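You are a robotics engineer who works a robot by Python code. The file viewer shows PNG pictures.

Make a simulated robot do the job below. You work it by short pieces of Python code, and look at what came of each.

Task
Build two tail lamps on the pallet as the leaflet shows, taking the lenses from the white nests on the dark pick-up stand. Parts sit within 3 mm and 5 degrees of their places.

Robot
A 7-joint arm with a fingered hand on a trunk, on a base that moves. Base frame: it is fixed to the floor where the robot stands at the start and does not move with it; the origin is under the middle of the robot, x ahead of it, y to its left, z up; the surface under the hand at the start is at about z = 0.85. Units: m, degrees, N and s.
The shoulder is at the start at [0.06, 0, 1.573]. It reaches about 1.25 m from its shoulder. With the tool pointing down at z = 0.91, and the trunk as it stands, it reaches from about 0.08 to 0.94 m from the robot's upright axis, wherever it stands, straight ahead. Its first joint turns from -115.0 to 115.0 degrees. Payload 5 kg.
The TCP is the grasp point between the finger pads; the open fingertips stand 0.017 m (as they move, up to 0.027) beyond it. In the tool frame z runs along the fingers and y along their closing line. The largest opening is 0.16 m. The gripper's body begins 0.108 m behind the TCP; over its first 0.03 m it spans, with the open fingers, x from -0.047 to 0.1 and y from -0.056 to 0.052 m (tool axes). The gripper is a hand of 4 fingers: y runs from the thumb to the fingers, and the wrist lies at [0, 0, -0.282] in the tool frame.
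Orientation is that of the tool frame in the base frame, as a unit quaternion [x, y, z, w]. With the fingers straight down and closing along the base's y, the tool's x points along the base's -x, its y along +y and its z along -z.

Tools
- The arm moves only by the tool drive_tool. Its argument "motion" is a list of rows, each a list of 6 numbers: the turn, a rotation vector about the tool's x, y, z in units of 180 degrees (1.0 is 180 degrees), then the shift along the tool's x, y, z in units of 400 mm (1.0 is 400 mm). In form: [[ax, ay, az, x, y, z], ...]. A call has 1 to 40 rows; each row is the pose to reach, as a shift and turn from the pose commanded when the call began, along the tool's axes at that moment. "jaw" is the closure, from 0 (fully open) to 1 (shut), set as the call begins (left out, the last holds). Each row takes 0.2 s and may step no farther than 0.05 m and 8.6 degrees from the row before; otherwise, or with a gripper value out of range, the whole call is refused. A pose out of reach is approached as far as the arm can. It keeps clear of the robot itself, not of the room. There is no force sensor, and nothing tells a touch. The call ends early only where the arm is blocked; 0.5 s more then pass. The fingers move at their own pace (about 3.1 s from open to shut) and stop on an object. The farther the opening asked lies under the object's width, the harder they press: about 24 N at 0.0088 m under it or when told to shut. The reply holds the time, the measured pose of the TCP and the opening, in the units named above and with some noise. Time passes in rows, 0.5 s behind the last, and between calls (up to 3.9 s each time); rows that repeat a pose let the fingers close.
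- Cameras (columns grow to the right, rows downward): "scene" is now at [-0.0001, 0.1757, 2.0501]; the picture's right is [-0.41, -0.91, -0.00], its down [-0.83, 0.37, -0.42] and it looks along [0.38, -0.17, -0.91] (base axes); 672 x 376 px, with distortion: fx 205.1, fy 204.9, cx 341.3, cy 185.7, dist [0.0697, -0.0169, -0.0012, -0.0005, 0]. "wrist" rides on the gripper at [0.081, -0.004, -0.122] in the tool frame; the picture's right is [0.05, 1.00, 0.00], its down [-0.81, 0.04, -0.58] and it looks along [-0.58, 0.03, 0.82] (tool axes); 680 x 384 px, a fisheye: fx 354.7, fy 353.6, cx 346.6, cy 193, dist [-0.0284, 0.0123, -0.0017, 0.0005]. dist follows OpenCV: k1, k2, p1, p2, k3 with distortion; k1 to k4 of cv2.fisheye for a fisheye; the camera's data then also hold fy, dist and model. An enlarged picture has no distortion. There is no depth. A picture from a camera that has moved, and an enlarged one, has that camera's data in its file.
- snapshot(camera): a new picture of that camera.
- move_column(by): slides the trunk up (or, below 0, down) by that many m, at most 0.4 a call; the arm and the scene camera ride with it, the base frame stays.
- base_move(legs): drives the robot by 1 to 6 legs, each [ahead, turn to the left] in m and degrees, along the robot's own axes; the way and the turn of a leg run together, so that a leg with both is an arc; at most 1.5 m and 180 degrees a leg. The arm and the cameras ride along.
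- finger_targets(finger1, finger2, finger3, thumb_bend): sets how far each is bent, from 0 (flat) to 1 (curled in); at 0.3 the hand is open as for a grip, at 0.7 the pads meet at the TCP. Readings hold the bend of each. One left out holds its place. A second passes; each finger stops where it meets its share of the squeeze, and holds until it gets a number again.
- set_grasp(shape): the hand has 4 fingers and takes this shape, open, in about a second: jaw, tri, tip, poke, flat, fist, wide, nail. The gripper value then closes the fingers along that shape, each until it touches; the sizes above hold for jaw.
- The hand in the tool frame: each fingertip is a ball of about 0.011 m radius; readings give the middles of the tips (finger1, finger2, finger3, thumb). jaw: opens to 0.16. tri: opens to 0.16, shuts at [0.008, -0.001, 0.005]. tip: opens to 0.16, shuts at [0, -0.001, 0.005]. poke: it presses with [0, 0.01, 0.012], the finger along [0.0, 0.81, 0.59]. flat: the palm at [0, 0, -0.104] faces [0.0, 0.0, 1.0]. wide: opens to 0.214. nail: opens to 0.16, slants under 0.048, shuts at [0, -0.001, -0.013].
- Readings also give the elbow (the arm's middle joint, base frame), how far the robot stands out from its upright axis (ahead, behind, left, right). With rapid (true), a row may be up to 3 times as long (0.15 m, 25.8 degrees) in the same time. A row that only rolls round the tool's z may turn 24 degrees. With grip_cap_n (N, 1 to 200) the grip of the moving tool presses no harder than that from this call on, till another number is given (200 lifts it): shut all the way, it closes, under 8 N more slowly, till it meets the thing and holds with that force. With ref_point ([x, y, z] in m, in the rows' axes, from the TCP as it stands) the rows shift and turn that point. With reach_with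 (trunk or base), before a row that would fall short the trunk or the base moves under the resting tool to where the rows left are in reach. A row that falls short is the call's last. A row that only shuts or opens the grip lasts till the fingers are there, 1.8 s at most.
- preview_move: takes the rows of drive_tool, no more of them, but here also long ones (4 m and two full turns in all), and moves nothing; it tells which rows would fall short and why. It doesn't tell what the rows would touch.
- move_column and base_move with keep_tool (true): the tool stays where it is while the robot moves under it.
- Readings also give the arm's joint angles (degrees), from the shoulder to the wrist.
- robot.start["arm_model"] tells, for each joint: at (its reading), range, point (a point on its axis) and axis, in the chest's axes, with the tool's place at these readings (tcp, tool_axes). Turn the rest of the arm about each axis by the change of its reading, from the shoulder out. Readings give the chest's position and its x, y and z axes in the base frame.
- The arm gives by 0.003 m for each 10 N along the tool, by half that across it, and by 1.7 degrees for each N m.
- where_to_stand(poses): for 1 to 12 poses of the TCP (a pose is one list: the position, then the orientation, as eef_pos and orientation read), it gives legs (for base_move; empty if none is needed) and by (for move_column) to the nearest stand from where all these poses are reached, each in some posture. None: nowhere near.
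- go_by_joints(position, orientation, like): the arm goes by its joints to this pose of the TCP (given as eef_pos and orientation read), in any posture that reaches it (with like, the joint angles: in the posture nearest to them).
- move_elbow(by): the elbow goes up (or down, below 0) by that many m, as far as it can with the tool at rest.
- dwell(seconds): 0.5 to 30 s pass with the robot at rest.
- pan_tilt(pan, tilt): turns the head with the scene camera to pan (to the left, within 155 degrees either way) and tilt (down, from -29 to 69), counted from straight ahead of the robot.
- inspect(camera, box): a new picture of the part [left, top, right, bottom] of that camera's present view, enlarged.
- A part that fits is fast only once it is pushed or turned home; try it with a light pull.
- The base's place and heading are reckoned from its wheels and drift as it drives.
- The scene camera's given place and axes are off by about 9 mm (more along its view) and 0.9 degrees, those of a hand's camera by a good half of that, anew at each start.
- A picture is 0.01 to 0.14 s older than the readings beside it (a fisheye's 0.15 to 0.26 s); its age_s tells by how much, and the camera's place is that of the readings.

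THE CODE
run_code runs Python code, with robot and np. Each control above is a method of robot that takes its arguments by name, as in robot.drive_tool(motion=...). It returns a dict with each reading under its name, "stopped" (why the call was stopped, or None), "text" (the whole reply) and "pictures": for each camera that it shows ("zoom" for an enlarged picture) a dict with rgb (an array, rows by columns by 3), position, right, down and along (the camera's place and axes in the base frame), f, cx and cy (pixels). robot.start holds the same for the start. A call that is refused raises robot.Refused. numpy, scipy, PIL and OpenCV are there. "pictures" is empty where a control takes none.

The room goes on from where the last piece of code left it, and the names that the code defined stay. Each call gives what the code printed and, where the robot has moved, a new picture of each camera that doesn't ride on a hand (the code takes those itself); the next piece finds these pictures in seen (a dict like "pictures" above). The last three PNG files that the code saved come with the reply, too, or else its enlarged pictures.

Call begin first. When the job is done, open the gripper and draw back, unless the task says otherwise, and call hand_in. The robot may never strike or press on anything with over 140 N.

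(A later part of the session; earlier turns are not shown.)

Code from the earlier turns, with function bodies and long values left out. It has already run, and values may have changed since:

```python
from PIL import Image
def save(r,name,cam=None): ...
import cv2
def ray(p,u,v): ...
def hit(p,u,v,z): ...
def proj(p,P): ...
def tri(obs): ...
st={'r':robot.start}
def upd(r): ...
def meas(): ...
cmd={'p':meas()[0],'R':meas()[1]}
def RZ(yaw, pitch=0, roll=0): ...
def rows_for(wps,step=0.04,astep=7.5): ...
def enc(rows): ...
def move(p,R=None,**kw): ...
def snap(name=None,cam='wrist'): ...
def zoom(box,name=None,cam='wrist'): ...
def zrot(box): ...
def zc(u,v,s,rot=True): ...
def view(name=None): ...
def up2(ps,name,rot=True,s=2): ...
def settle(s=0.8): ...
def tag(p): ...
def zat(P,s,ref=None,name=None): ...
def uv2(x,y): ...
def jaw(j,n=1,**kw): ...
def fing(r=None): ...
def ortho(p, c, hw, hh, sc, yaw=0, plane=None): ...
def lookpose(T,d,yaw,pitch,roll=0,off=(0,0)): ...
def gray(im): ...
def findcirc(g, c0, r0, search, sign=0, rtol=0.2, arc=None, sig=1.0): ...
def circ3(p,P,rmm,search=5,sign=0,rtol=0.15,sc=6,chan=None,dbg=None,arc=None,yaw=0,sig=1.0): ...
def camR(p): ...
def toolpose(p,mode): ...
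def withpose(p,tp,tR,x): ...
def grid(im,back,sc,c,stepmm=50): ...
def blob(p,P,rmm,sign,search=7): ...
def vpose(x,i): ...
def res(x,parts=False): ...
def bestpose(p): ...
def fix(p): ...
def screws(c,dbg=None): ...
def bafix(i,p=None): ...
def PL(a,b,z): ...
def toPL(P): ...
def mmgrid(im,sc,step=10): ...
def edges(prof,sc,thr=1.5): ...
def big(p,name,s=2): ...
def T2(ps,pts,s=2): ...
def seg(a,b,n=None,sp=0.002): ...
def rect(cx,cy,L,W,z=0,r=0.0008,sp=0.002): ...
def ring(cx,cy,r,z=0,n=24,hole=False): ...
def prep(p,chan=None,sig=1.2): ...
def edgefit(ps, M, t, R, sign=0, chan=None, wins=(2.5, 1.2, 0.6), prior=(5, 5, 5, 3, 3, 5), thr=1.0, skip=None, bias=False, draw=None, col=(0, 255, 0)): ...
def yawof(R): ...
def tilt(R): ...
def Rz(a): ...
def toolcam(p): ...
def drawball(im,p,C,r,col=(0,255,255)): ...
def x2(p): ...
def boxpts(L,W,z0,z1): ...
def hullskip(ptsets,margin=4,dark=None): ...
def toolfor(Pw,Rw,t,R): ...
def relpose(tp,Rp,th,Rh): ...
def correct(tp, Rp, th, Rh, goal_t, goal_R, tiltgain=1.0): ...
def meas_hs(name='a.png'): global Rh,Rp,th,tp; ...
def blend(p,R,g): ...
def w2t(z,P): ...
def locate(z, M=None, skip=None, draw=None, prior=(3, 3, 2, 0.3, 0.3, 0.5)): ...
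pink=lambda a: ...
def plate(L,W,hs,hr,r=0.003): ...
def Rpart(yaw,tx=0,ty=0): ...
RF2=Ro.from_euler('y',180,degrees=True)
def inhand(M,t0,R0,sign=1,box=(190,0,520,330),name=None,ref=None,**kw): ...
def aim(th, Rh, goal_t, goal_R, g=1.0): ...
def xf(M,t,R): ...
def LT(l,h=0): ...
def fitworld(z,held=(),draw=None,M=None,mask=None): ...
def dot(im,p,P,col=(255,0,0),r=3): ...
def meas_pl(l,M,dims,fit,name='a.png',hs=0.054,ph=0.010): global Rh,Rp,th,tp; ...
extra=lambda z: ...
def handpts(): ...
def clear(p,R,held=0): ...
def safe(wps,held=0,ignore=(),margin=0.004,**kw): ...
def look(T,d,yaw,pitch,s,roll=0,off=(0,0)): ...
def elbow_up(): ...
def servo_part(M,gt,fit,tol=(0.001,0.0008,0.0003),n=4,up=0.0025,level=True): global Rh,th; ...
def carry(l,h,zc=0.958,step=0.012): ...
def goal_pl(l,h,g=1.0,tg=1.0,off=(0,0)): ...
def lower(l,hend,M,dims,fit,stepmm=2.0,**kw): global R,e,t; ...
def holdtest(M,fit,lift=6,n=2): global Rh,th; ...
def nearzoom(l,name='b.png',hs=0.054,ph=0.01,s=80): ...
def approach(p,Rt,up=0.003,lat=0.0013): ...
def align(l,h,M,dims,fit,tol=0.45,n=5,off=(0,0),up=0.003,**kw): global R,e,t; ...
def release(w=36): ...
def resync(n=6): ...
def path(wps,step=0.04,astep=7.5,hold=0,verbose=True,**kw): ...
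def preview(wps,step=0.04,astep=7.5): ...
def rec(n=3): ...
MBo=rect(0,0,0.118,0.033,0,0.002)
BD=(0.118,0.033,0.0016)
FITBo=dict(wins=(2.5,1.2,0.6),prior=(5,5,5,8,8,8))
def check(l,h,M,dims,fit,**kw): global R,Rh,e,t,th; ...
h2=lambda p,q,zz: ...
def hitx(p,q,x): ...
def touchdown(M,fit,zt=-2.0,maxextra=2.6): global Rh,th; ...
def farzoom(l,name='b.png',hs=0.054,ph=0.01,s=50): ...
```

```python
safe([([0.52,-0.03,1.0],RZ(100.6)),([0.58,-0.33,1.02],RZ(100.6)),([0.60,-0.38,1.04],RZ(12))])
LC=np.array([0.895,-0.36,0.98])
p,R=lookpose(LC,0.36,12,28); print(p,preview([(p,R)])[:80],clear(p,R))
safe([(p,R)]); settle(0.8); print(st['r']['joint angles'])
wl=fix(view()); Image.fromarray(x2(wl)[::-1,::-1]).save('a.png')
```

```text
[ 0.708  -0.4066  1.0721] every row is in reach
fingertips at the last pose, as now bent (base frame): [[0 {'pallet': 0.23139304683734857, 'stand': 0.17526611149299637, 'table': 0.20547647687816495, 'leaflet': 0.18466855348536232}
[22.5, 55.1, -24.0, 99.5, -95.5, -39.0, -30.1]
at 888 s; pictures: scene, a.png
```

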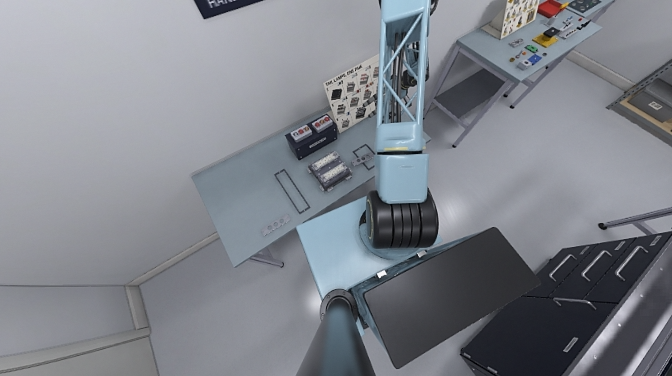

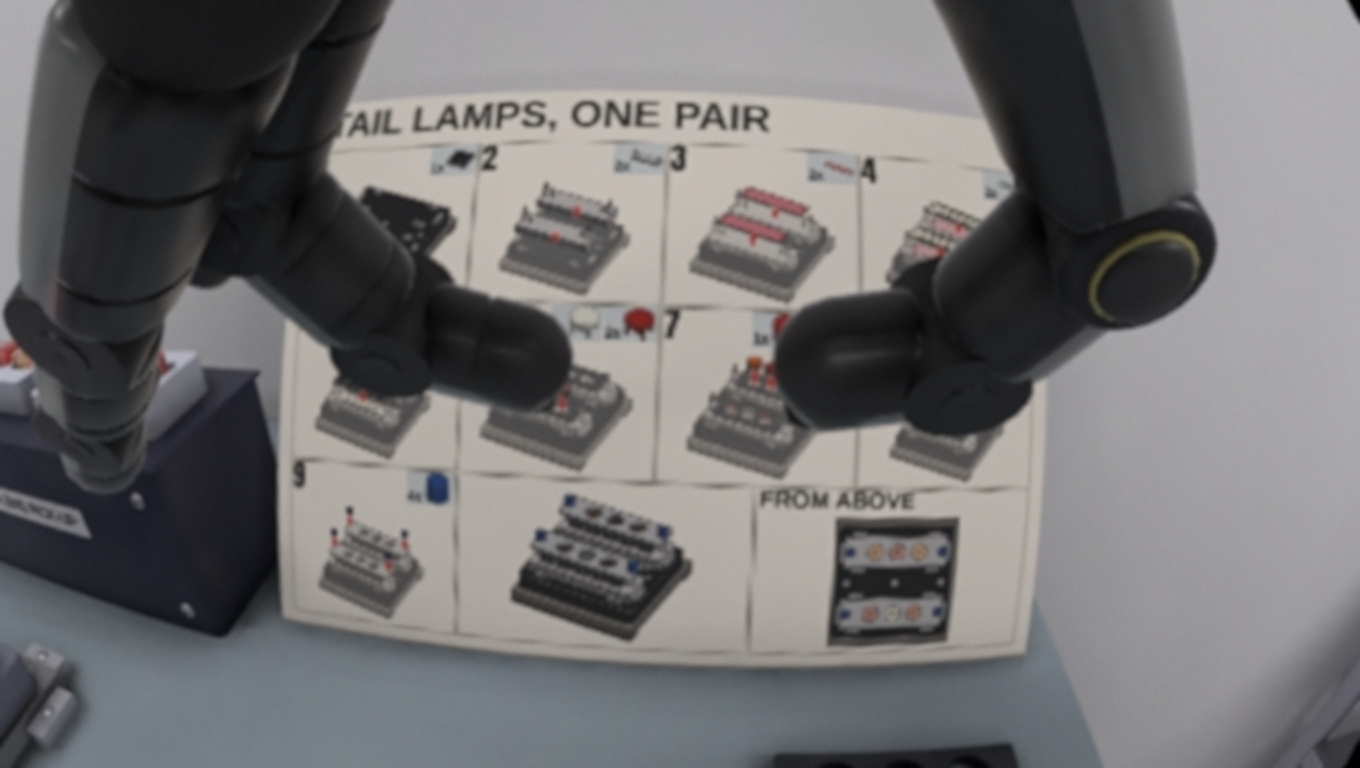

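```python
R=RZ(12,46); cam=wl['position']; p=cam-R.apply([0.081,-0.004,-0.122]); print(p,preview([(p,R)])[:60],clear(p,R))
safe([(p,R)]); settle(0.8)
def zdir(q,s,name):
    u,v=(1359-q[0]+.5)/2-.5,(767-q[1]+.5)/2-.5
    P=wl['position']+ray(wl,u,v)*0.36; z=zat(P,s); Image.fromarray(cv2.resize(z['rgb'][::-1,::-1],None,fx=1.5,fy=1.5,interpolation=cv2.INTER_CUBIC)).save(name); return z
zdir((372,385),90,'a.png'); zdir((558,390),105,'b.png'); zdir((955,395),100,'c.png')
```

```text
[ 0.7228 -0.4041  1.1134] every row is in reach
fingertips at the last pose, as now be {'pallet': 0.24780480918013897, 'stand': 0.1953949983400235, 'table': 0.23619358690688186, 'leaflet': 0.20120833937339644}
at 890 s; pictures: scene, a.png, b.png, c.png
```

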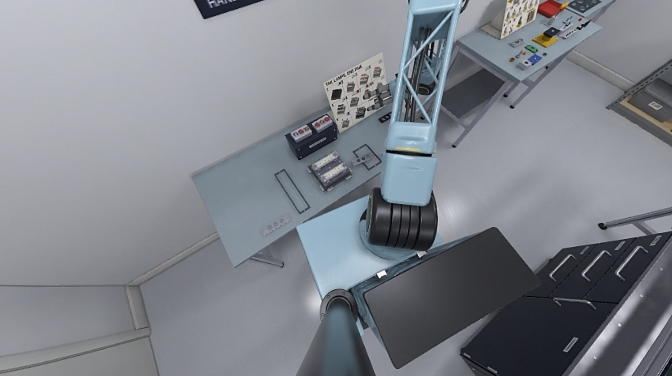

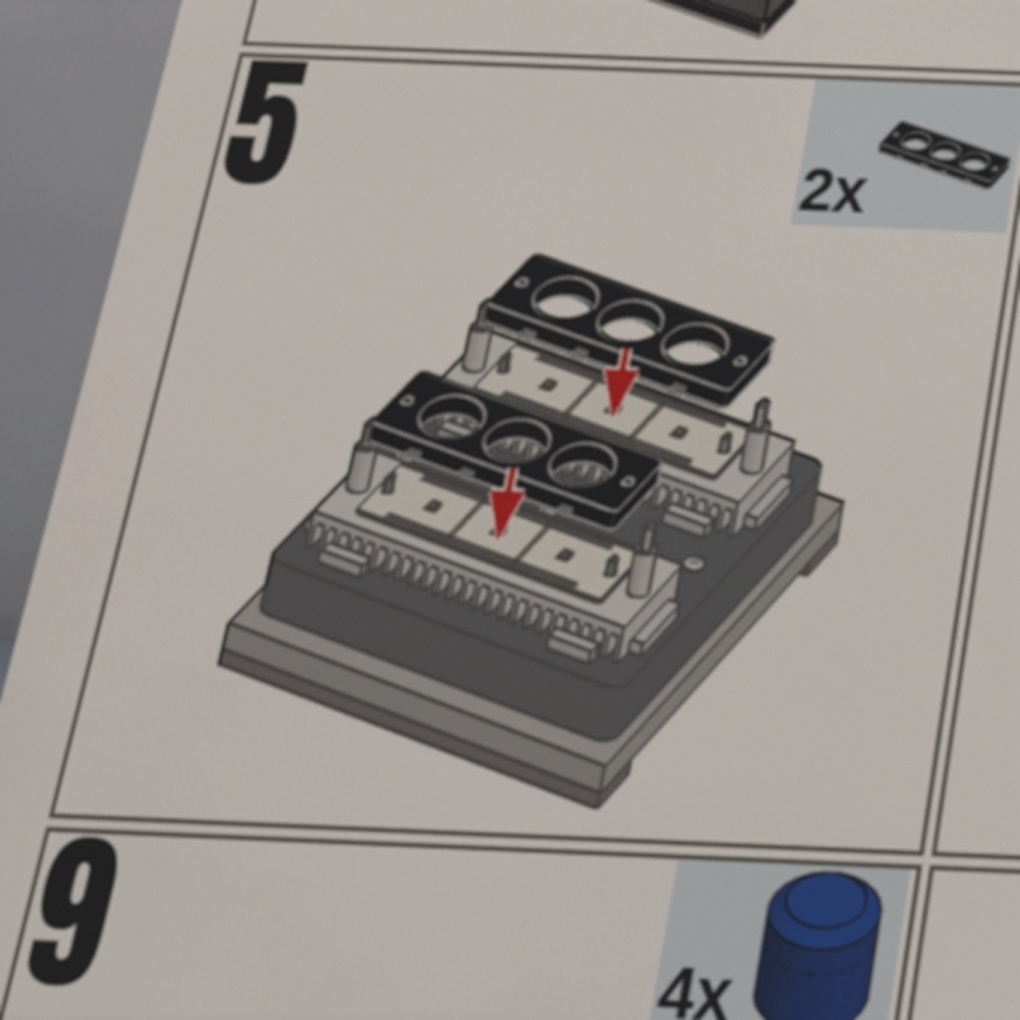

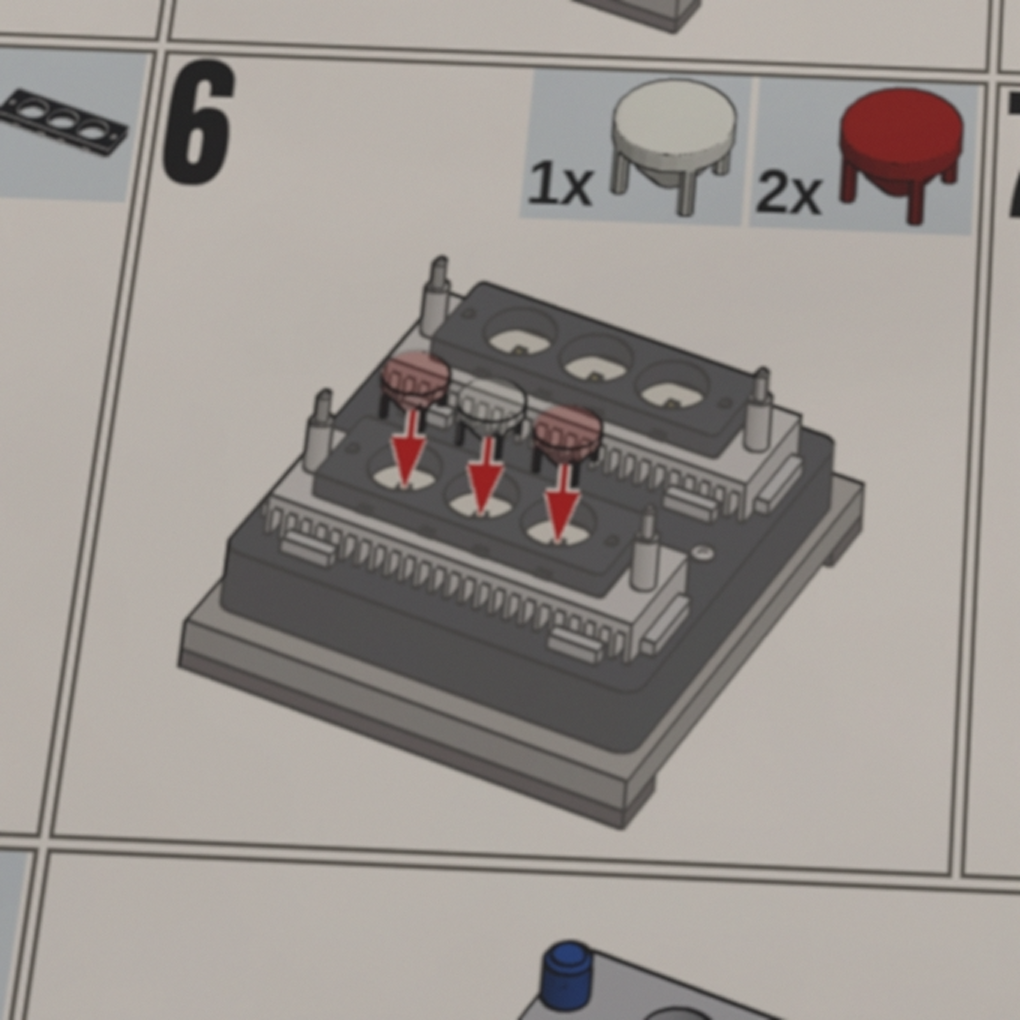

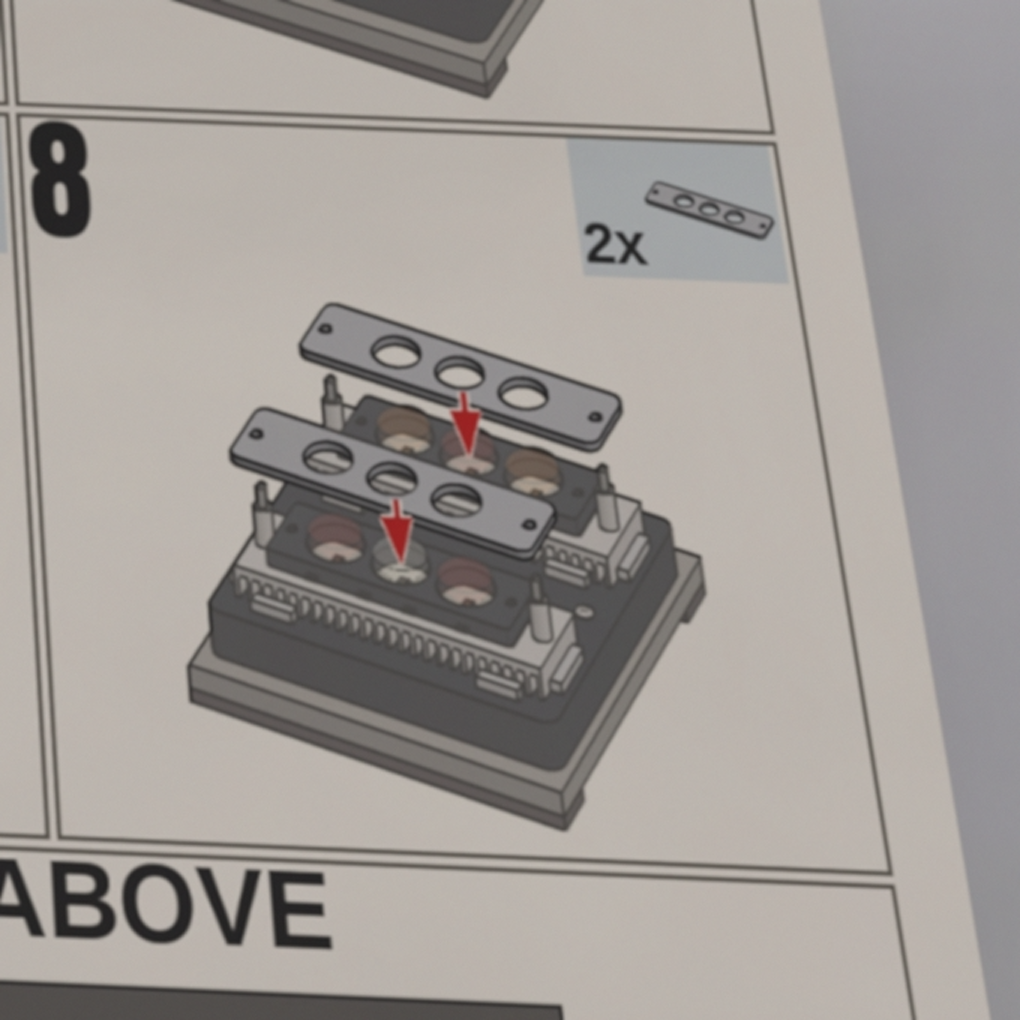

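```python
safe([([0.66,-0.42,1.02],RZ(12)),([0.68,-0.45,0.98],RZ(100))])
upd(robot.set_grasp(shape='jaw')); jaw(1-54/160,3,grip_cap_n=15); settle(1.0); fing()
H1=np.array([0.7605,-0.5094,0.86])
safe([([0.74,-0.505,0.94],RZ(100.1)),([H1[0],H1[1],0.90],RZ(100.1))],step=0.02); settle(0.8); print(st['r']['joint angles'],clear(cmd['p'],cmd['R']))
z=fix(tag(zoom((190,0,520,330)))); 
def gam(im,g=0.6,k=300): return np.clip((im.astype(float)/255)**g*k,0,255).astype(np.uint8)
Image.fromarray(gam(x2(z))).save('a.png')
```

```text
899.2 jaw w 0.054 bend [0.57, 0.57, 0.57, 0.56] tips [[29.6, 37.6, 5.8], [0.4, 37.1, 5.9], [-30.0, 37.6, 6.0], [0.3, -39.9, 4.1]]
[22.8, 86.0, -31.7, 51.0, -138.5, -52.1, -63.9] {'pallet': 0.40194306183435086, 'stand': 0.3139651326679143, 'table': 0.02849999999999997, 'leaflet': 0.035079129151898064}
at 902 s; pictures: scene, a.png
```

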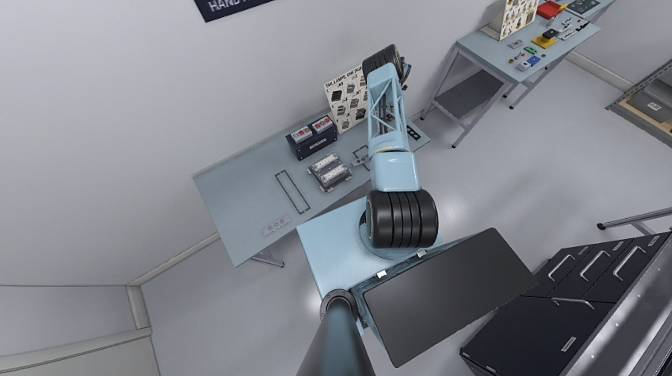

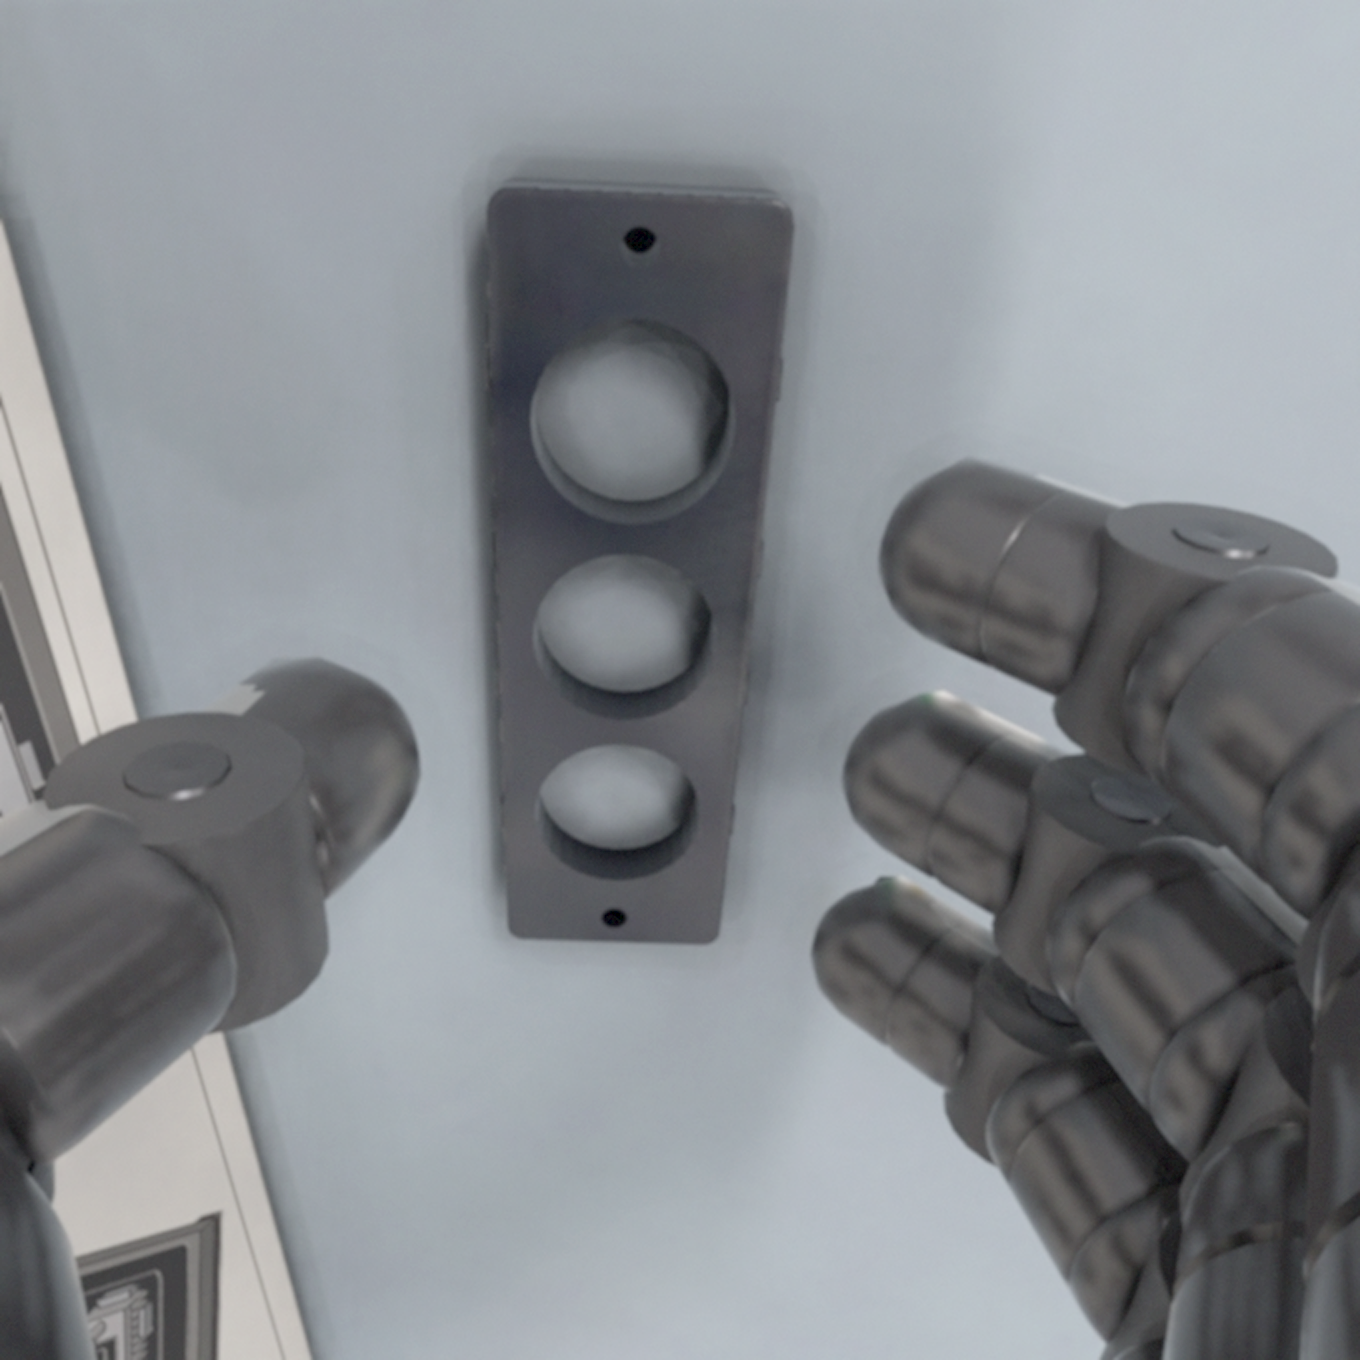

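```python
def holder(L=0.119,W=0.038,rp=0.0135,rh=0.002,holes=True):
    o=np.vstack([seg([-L/2+.003,-W/2,0],[L/2-.003,-W/2,0]),seg([L/2,-W/2+.003,0],[L/2,W/2-.003,0],sp=0.001),seg([L/2-.003,W/2,0],[-L/2+.003,W/2,0])])
    P=[ring(c,0,rp,0,60,True) for c in(-.032,0,.032)]; P=[q[(q[:,0]-c)<-0.003] for q,c in zip(P,(-.032,0,.032))]
    M=np.vstack([o]+P); s=-np.ones(len(M))
    if holes:
        h=np.vstack([ring(c,0,rh,0,24,True) for c in(-.054,.054)]); M=np.vstack([M,h]); s=np.r_[s,np.ones(len(h))]
    return M,s
lg=lambda a: 60*np.log(a.mean(2)+10)
for L in (0.118,0.119,0.120):
  for W in (0.037,0.038):
    for rp in (0.013,0.0135):
        M,s=holder(L,W,rp); t,R,info=edgefit([z],M,H1,Rpart(100.1),s,chan=lg,wins=(3,1.5,0.6),prior=(5,5,5,3,3,5)); print(L,W,rp,t.round(4),round(yawof(R),2),tilt(R).round(2),info)
```

```text
0.118 0.037 0.013 [ 0.7617 -0.512   0.8624] 100.36 [-0.01  0.24] {'n': 169, 'inl': 113, 'med': 0.083, 'bias': np.float64(0.0)}
0.118 0.037 0.0135 [ 0.7614 -0.5111  0.861 ] 100.28 [0.3  0.12] {'n': 169, 'inl': 106, 'med': 0.115, 'bias': np.float64(0.0)}
0.118 0.038 0.013 [ 0.7618 -0.5114  0.8609] 100.32 [0.82 0.03] {'n': 176, 'inl': 104, 'med': 0.143, 'bias': np.float64(0.0)}
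0.118 0.038 0.0135 [ 0.7614 -0.5101  0.859 ] 100.3 [1.1  0.16] {'n': 166, 'inl': 134, 'med': 0.074, 'bias': np.float64(0.0)}
0.119 0.037 0.013 [ 0.7617 -0.512   0.8623] 100.38 [-0.4   0.22] {'n': 170, 'inl': 124, 'med': 0.072, 'bias': np.float64(0.0)}
0.119 0.037 0.0135 [ 0.7615 -0.5111  0.8611] 100.29 [-0.36  0.14] {'n': 170, 'inl': 131, 'med': 0.084, 'bias': np.float64(0.0)}
0.119 0.038 0.013 [ 0.7618 -0.5113  0.8606] 100.38 [0.5  0.17] {'n': 177, 'inl': 121, 'med': 0.114, 'bias': np.float64(0.0)}
0.119 0.038 0.0135 [ 0.7614 -0.5101  0.8591] 100.33 [0.53 0.15] {'n': 170, 'inl': 146, 'med': 0.051, 'bias': np.float64(0.0)}
0.12 0.037 0.013 [ 0.7617 -0.5121  0.8622] 100.43 [-0.76  0.25] {'n': 170, 'inl': 116, 'med': 0.096, 'bias': np.float64(0.0)}
0.12 0.037 0.0135 [ 0.7615 -0.5112  0.8614] 100.44 [-1.02  0.37] {'n': 169, 'inl': 116, 'med': 0.091, 'bias': np.float64(0.0)}
0.12 0.038 0.013 [ 0.7618 -0.5113  0.8606] 100.44 [-0.07  0.2 ] {'n': 177, 'inl': 117, 'med': 0.107, 'bias': np.float64(-0.0)}
0.12 0.038 0.0135 [ 0.7615 -0.5102  0.8594] 100.41 [-0.12  0.15] {'n': 173, 'inl': 130, 'med': 0.06, 'bias': np.float64(-0.0)}
at 902 s; pictures: none, as the robot has not moved
```

```python
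MK,SK=holder(0.120,0.038,0.0135); KD=(0.120,0.038,0.010)
FITK=dict(sign=SK,chan=lg,wins=(2.5,1.2,0.6),prior=(5,5,5,6,6,6))
th=cmd['R'].inv().apply(np.array([0.7615,-0.5102,0.8594])-cmd['p']); Rh=cmd['R'].inv()*Rpart(100.4)
th,Rh,z,im=inhand(MK,th,Rh,**FITK)
z,im=servo_part(MK,np.array([0,-0.001,0.014]),FITK,tol=(0.0012,0.001,0.001),n=2); fing()
touchdown(MK,FITK,7.6,maxextra=1.5)
```

```text
in tool mm [ 1.49 -1.57 39.51] rot [ 0.03  0.17 -0.43] {'n': 179, 'inl': 131, 'med': 0.064, 'bias': np.float64(-0.0)}
in tool mm [ 1.34 -1.62  8.19] rot [-0.34  3.83 -0.49] {'n': 183, 'inl': 125, 'med': 0.089, 'bias': np.float64(-0.0)}
in tool mm [ 1.48 -1.46 11.64] rot [-0.56  4.53 -0.23] {'n': 181, 'inl': 120, 'med': 0.112, 'bias': np.float64(-0.0)}
906.0 jaw w 0.0544 bend [0.57, 0.57, 0.57, 0.56] tips [[29.6, 37.6, 5.8], [0.7, 38.0, 5.7], [-30.0, 37.6, 6.0], [0.3, -39.9, 4.1]]
in tool mm [ 0.47 -0.66  8.68] rot [-0.48  4.36 -0.18] {'n': 181, 'inl': 120, 'med': 0.093, 'bias': np.float64(-0.0)}
in tool mm [0.65 0.14 8.3 ] rot [-0.59  3.91 -0.15] {'n': 175, 'inl': 117, 'med': 0.102, 'bias': np.float64(-0.0)}
in tool mm [-0.01 -0.45  6.73] rot [-0.45  4.03 -0.13] {'n': 180, 'inl': 126, 'med': 0.097, 'bias': np.float64(-0.0)}
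909.5 jaw w 0.0544 bend [0.57, 0.57, 0.57, 0.56] tips [[29.6, 37.6, 5.8], [0.7, 38.0, 5.7], [-30.0, 37.6, 6.0], [0.3, -39.9, 4.1]]
[ 0.7619 -0.511   0.8735]
at 910 s; pictures: scene, a.png
```

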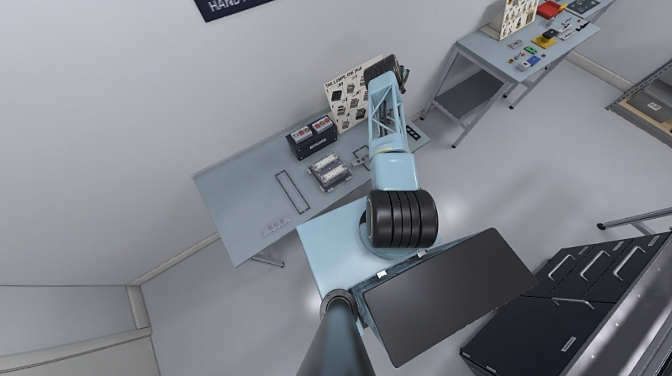

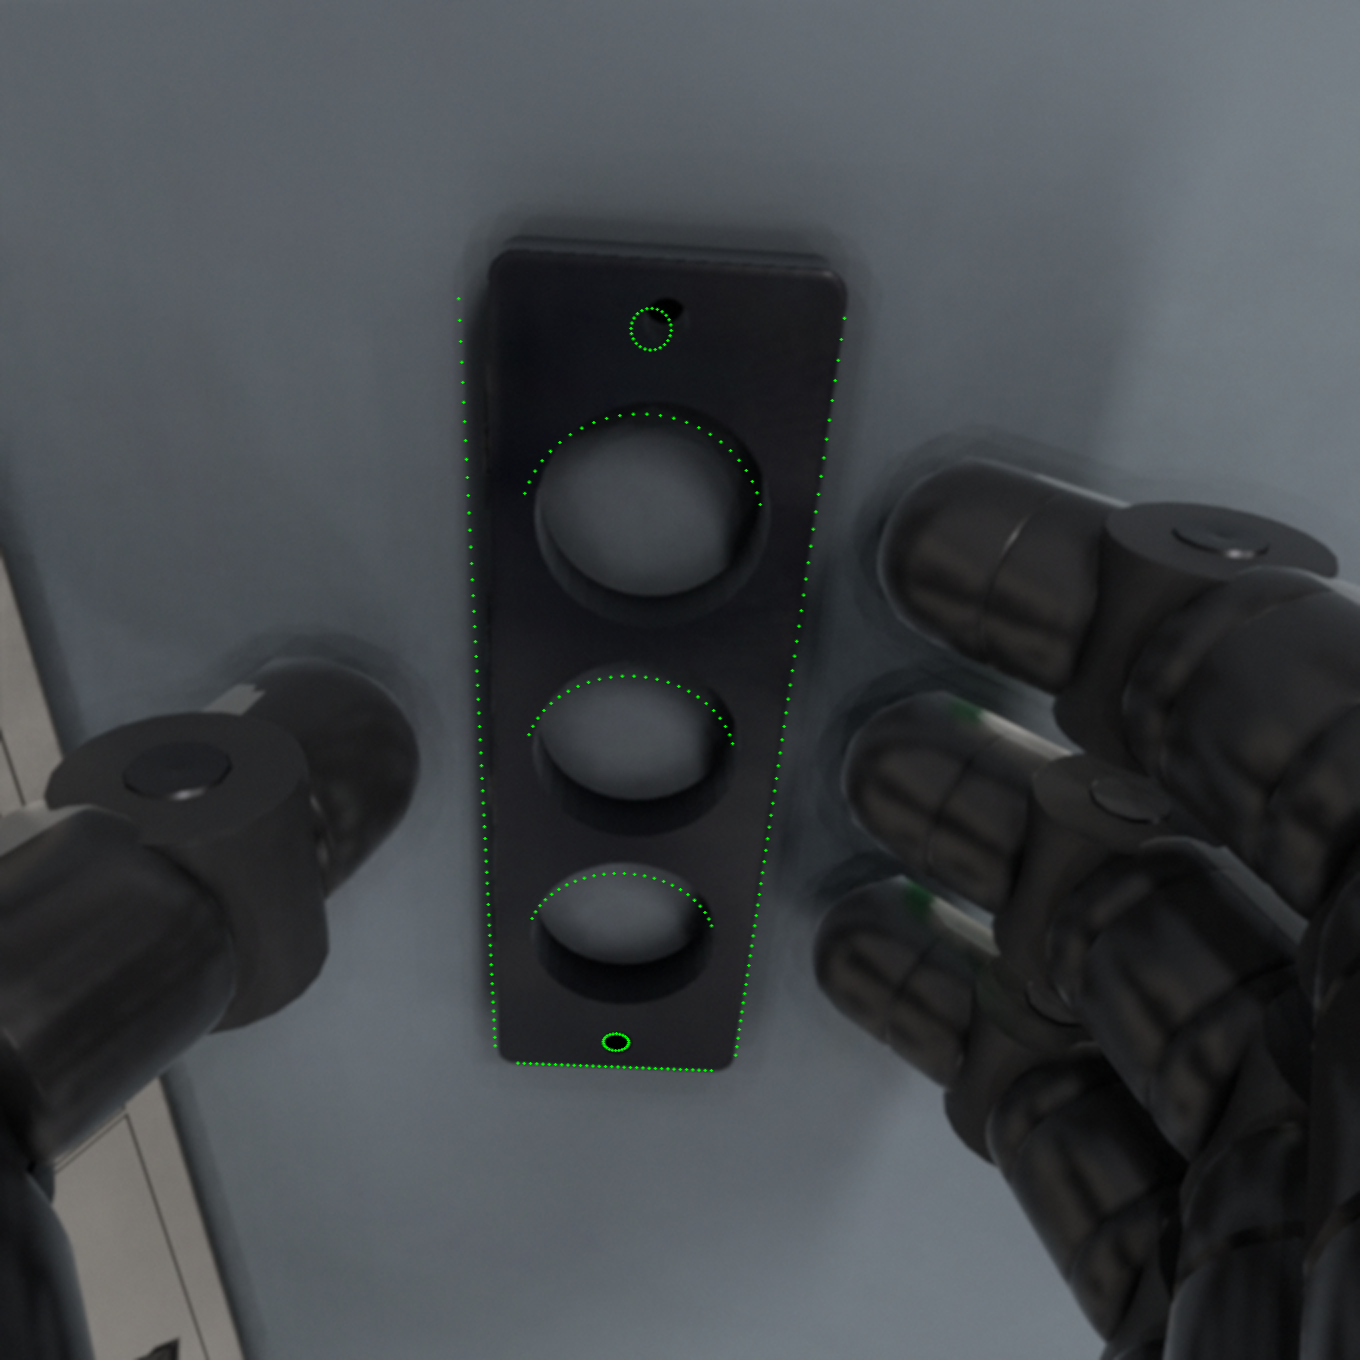

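```python
def holder2(L=0.120,W=0.038,rp=0.0135,rh=0.0021,T=0.010,bottom=True):
    o=np.vstack([seg([-L/2+.003,-W/2,0],[L/2-.003,-W/2,0]),seg([L/2,-W/2+.003,0],[L/2,W/2-.003,0],sp=0.001),seg([L/2-.003,W/2,0],[-L/2+.003,W/2,0]),seg([-L/2,W/2-.003,0],[-L/2,-W/2+.003,0],sp=0.001)])
    P=[o]
    for c in(-.032,0,.032):
        q=ring(c,0,rp,0,60,True); P.append(q[(q[:,0]-c)<-0.005])
        if bottom: q=ring(c,0,rp,-T,60,True); P.append(q[(q[:,0]-c)>0.007])
    M=np.vstack(P); s=-np.ones(len(M))
    q=ring(-.054,0,rh,0,24,True); h=np.vstack([q[q[:,0]<-.0545],ring(.054,0,rh,0,24,True)]); M=np.vstack([M,h]); s=np.r_[s,np.ones(len(h))]
    return M,s
z=fix(tag(zoom((190,0,520,330)))); zt=toolcam(z)
t0=cmd['R'].inv().apply(np.array([0.7615,-0.5102,0.8594])-cmd['p']); R0k=cmd['R'].inv()*Rpart(100.4); print(t0)
for T in (0.008,0.009,0.010,0.011):
    M,s=holder2(T=T); im=gam(x2(z))
    t,R,info=edgefit([zt],M,t0,R0k,s,chan=lg,wins=(2,1,0.6),prior=(3,3,2,0.3,0.3,2),draw=[im],thr=0.6); print(T,(t*1000).round(2),np.degrees((R*RF2.inv()).as_rotvec()).round(2),info)
    if T==0.010: Image.fromarray(im).save('a.png')
```

```text
[-0.0008  0.0003  0.0141]
0.008 [-1.26  0.57 12.45] [ 0.07 -0.17  0.55] {'n': 261, 'inl': 192, 'med': 0.088, 'bias': np.float64(0.0)}
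0.009 [-1.06  0.4  11.62] [0.01 0.37 0.54] {'n': 261, 'inl': 196, 'med': 0.087, 'bias': np.float64(-0.0)}
0.01 [-1.09  0.42 11.78] [0.08 0.29 0.54] {'n': 238, 'inl': 160, 'med': 0.073, 'bias': np.float64(-0.0)}
0.011 [-1.11  0.45 11.88] [0.08 0.22 0.55] {'n': 212, 'inl': 165, 'med': 0.055, 'bias': np.float64(-0.0)}
at 910 s; pictures: a.png
```

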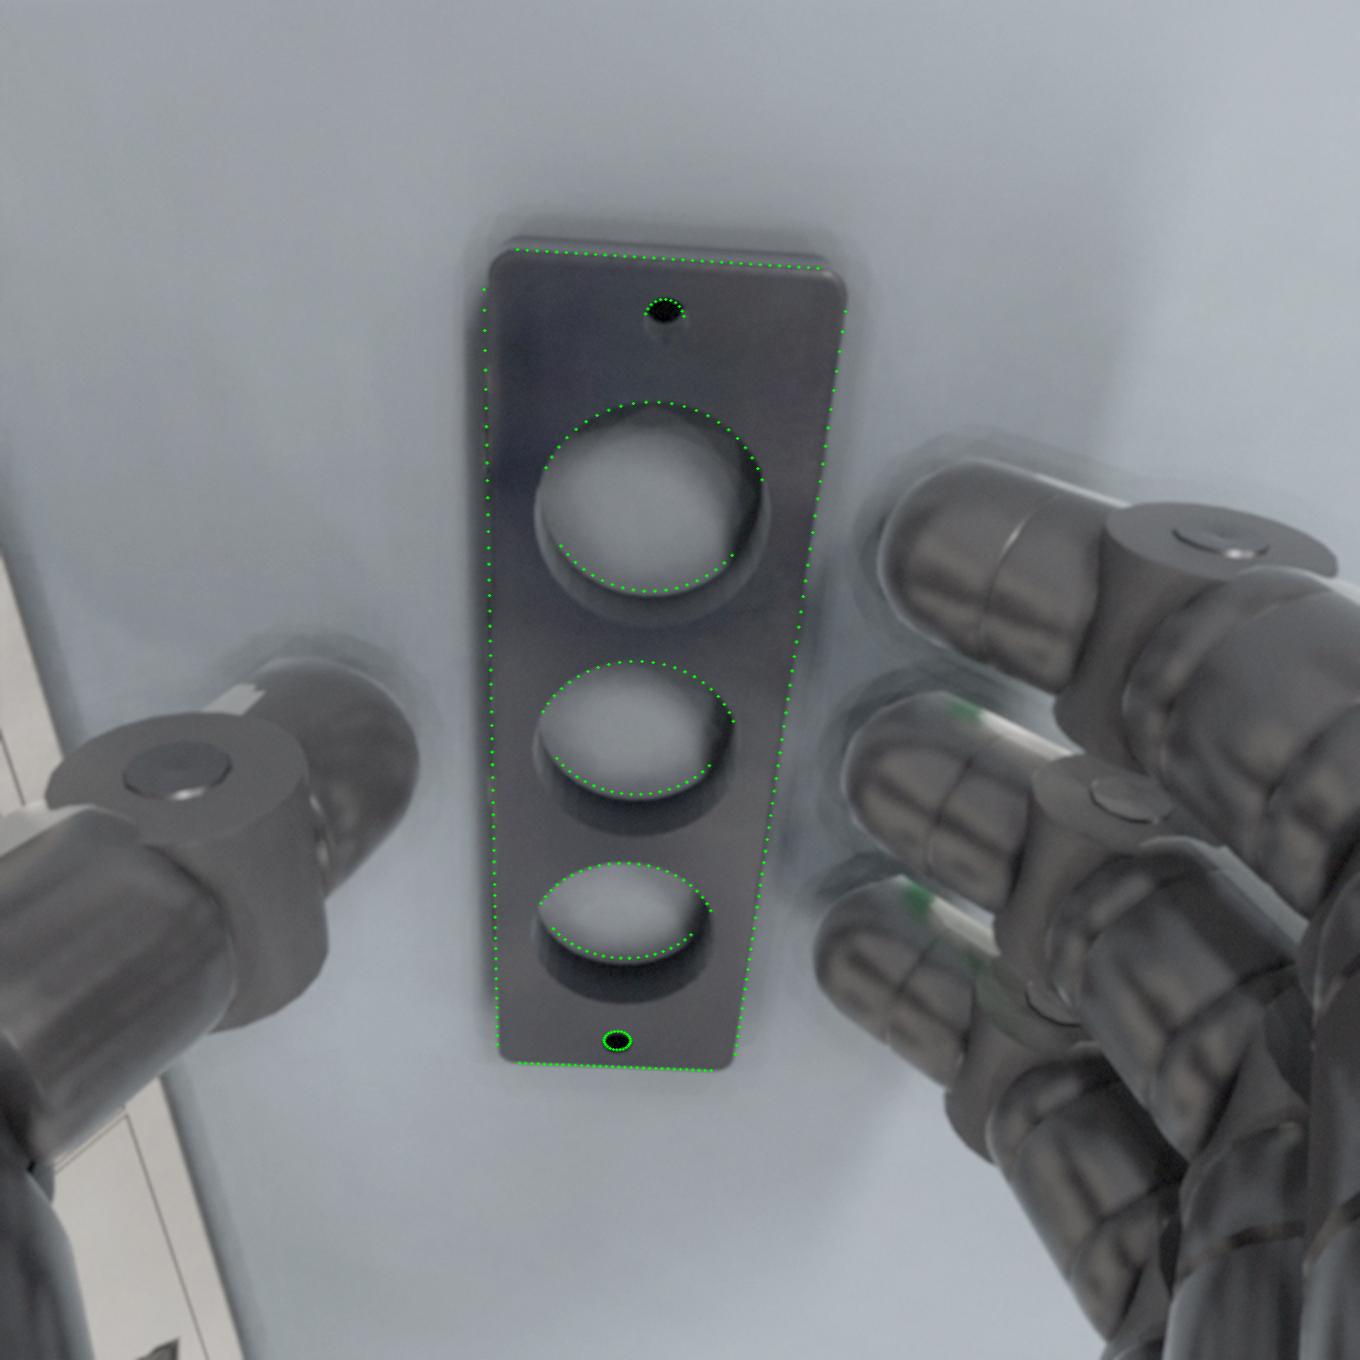

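```python
MK,SK=holder2(W=0.0377,T=0.0085); KD=(0.120,0.0377,0.0085)
FITK=dict(sign=SK,chan=lg,wins=(1.6,1,0.6),prior=(3,3,1.5,0.6,0.4,2),thr=0.6)
th,Rh,z,im=inhand(MK,np.array([-0.0011,0.0004,0.012]),RF2,**FITK)
Rk=cmd['R']*Rh; Pk=cmd['p']+cmd['R'].apply(th); Rt=RZ(yawof(Rk),0,1.2)
def inworld(Pk,Rk): return cmd['R'].inv().apply(Pk-cmd['p']),cmd['R'].inv()*Rk
p=Pk-Rt.apply([0,-0.001,0.0105]); path([(p+[0,0,0.003],Rt),(p,Rt)],step=0.004,verbose=False); settle(0.6)
th,Rh,z,im=inhand(MK,*inworld(Pk,Rk),**FITK); fing()
for k in range(3):
    if th[2]<0.0086: break
    move(cmd['p']-[0,0,0.0013],verbose=False); settle(0.6); th,Rh,z,im=inhand(MK,th-[0,0,0.0008],Rh,**FITK); fing()
Image.fromarray(gam(im)).save('a.png')
```

```text
in tool mm [-1.08  0.52 11.84] rot [0.16 0.24 0.61] {'n': 257, 'inl': 216, 'med': 0.043, 'bias': np.float64(0.0)}
in tool mm [ 0.71 -1.46 10.28] rot [ 1.09  0.28 -0.14] {'n': 255, 'inl': 220, 'med': 0.045, 'bias': np.float64(0.0)}
911.0 jaw w 0.0544 bend [0.57, 0.57, 0.57, 0.56] tips [[29.6, 37.6, 5.8], [0.7, 38.0, 5.7], [-30.0, 37.6, 6.0], [0.3, -39.9, 4.1]]
in tool mm [ 0.57 -1.23  9.96] rot [ 0.9   0.25 -0.11] {'n': 259, 'inl': 221, 'med': 0.041, 'bias': np.float64(-0.0)}
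911.9 jaw w 0.0544 bend [0.57, 0.57, 0.57, 0.56] tips [[29.6, 37.6, 5.8], [0.7, 38.0, 5.7], [-30.0, 37.6, 6.0], [0.3, -38.8, 4.5]]
in tool mm [-0.08 -1.23 10.07] rot [ 0.75  0.26 -0.06] {'n': 261, 'inl': 221, 'med': 0.048, 'bias': np.float64(0.0)}
913.2 jaw w 0.0541 bend [0.57, 0.57, 0.57, 0.57] tips [[29.6, 37.6, 5.8], [0.7, 38.0, 5.7], [-30.0, 37.6, 6.0], [0.3, -39.7, 4.1]]
in tool mm [-0.13 -1.06  9.58] rot [ 0.7   0.22 -0.04] {'n': 265, 'inl': 224, 'med': 0.048, 'bias': np.float64(0.0)}
914.3 jaw w 0.0544 bend [0.57, 0.57, 0.57, 0.56] tips [[29.6, 37.6, 5.8], [0.7, 38.0, 5.7], [-30.0, 37.6, 6.0], [-0.1, -38.9, 4.3]]
at 914 s; pictures: scene, a.png
```

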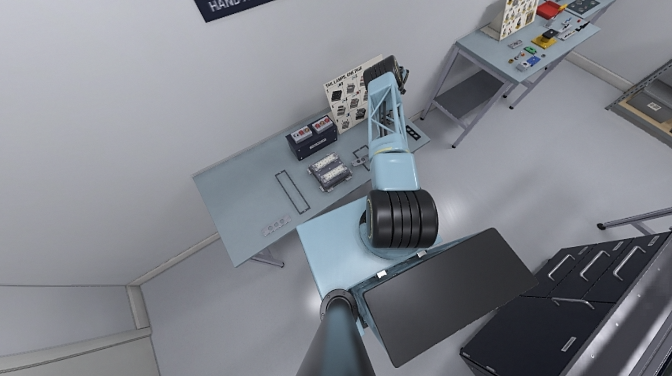

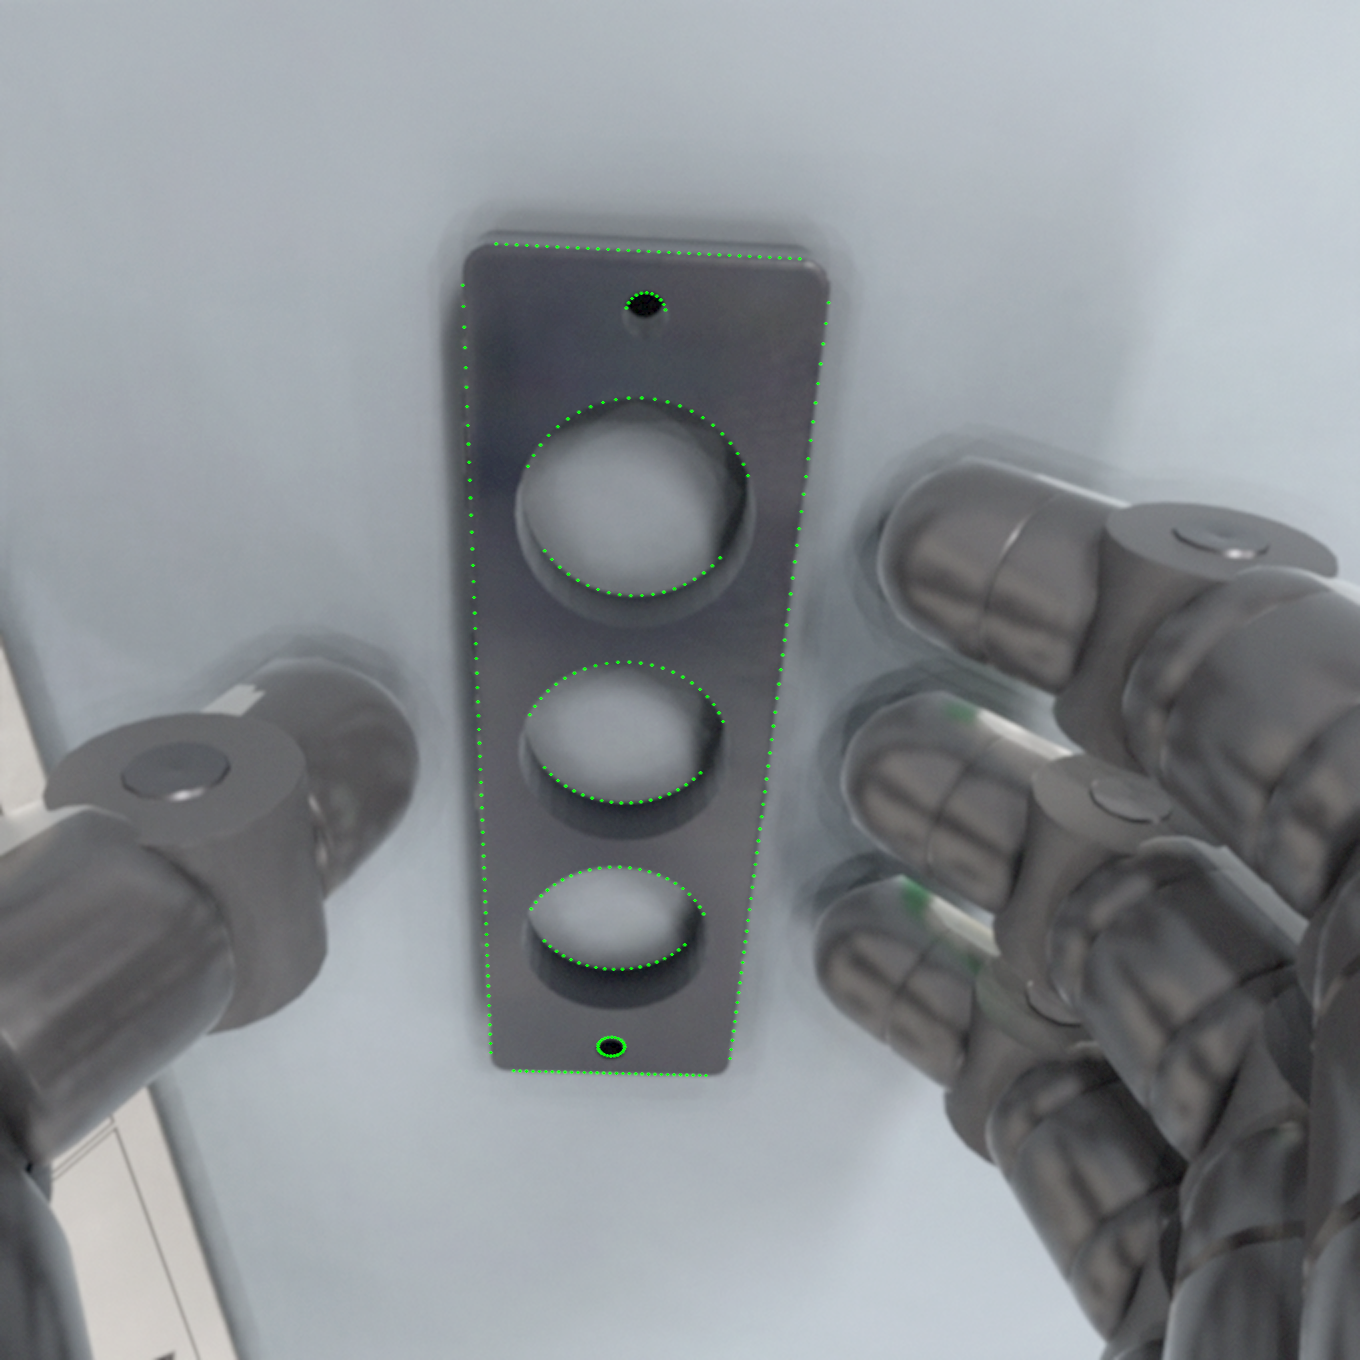

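```python
move(cmd['p']+[0,0,0.006],step=0.003,verbose=False)
safe([([0.755,-0.508,0.90],RZ(100)),([0.66,-0.52,0.93],RZ(100))],step=0.02)
upd(robot.set_grasp(shape='nail')); jaw(1-48/160,3,grip_cap_n=10); settle(1.0); fing()
H2=np.array([0.5895,-0.593,0.858])
wps=[([0.62,-0.55,0.93],RZ(12)),([H2[0],H2[1],0.895],RZ(12))]; print(preview(wps)[:60])
safe(wps); settle(0.8); print(st['r']['joint angles'])
w=fix(view()); big(w,'b.png')
z=fix(tag(zoom((190,0,520,330)))); Image.fromarray(gam(x2(z))).save('a.png')
```

```text
922.3 nail w 0.0489 bend [0.0, 0.62, 0.03, 0.45] tips [[29.7, 126.2, -14.6], [-1.1, 34.9, -11.9], [-29.4, 121.7, -11.7], [-0.4, -37.3, -14.1]]
every row is in reach
fingertips at the last pose, as now be
[25.2, 84.7, -42.8, 69.3, -117.0, -49.6, -3.9]
at 926 s; pictures: scene, b.png, a.png
```

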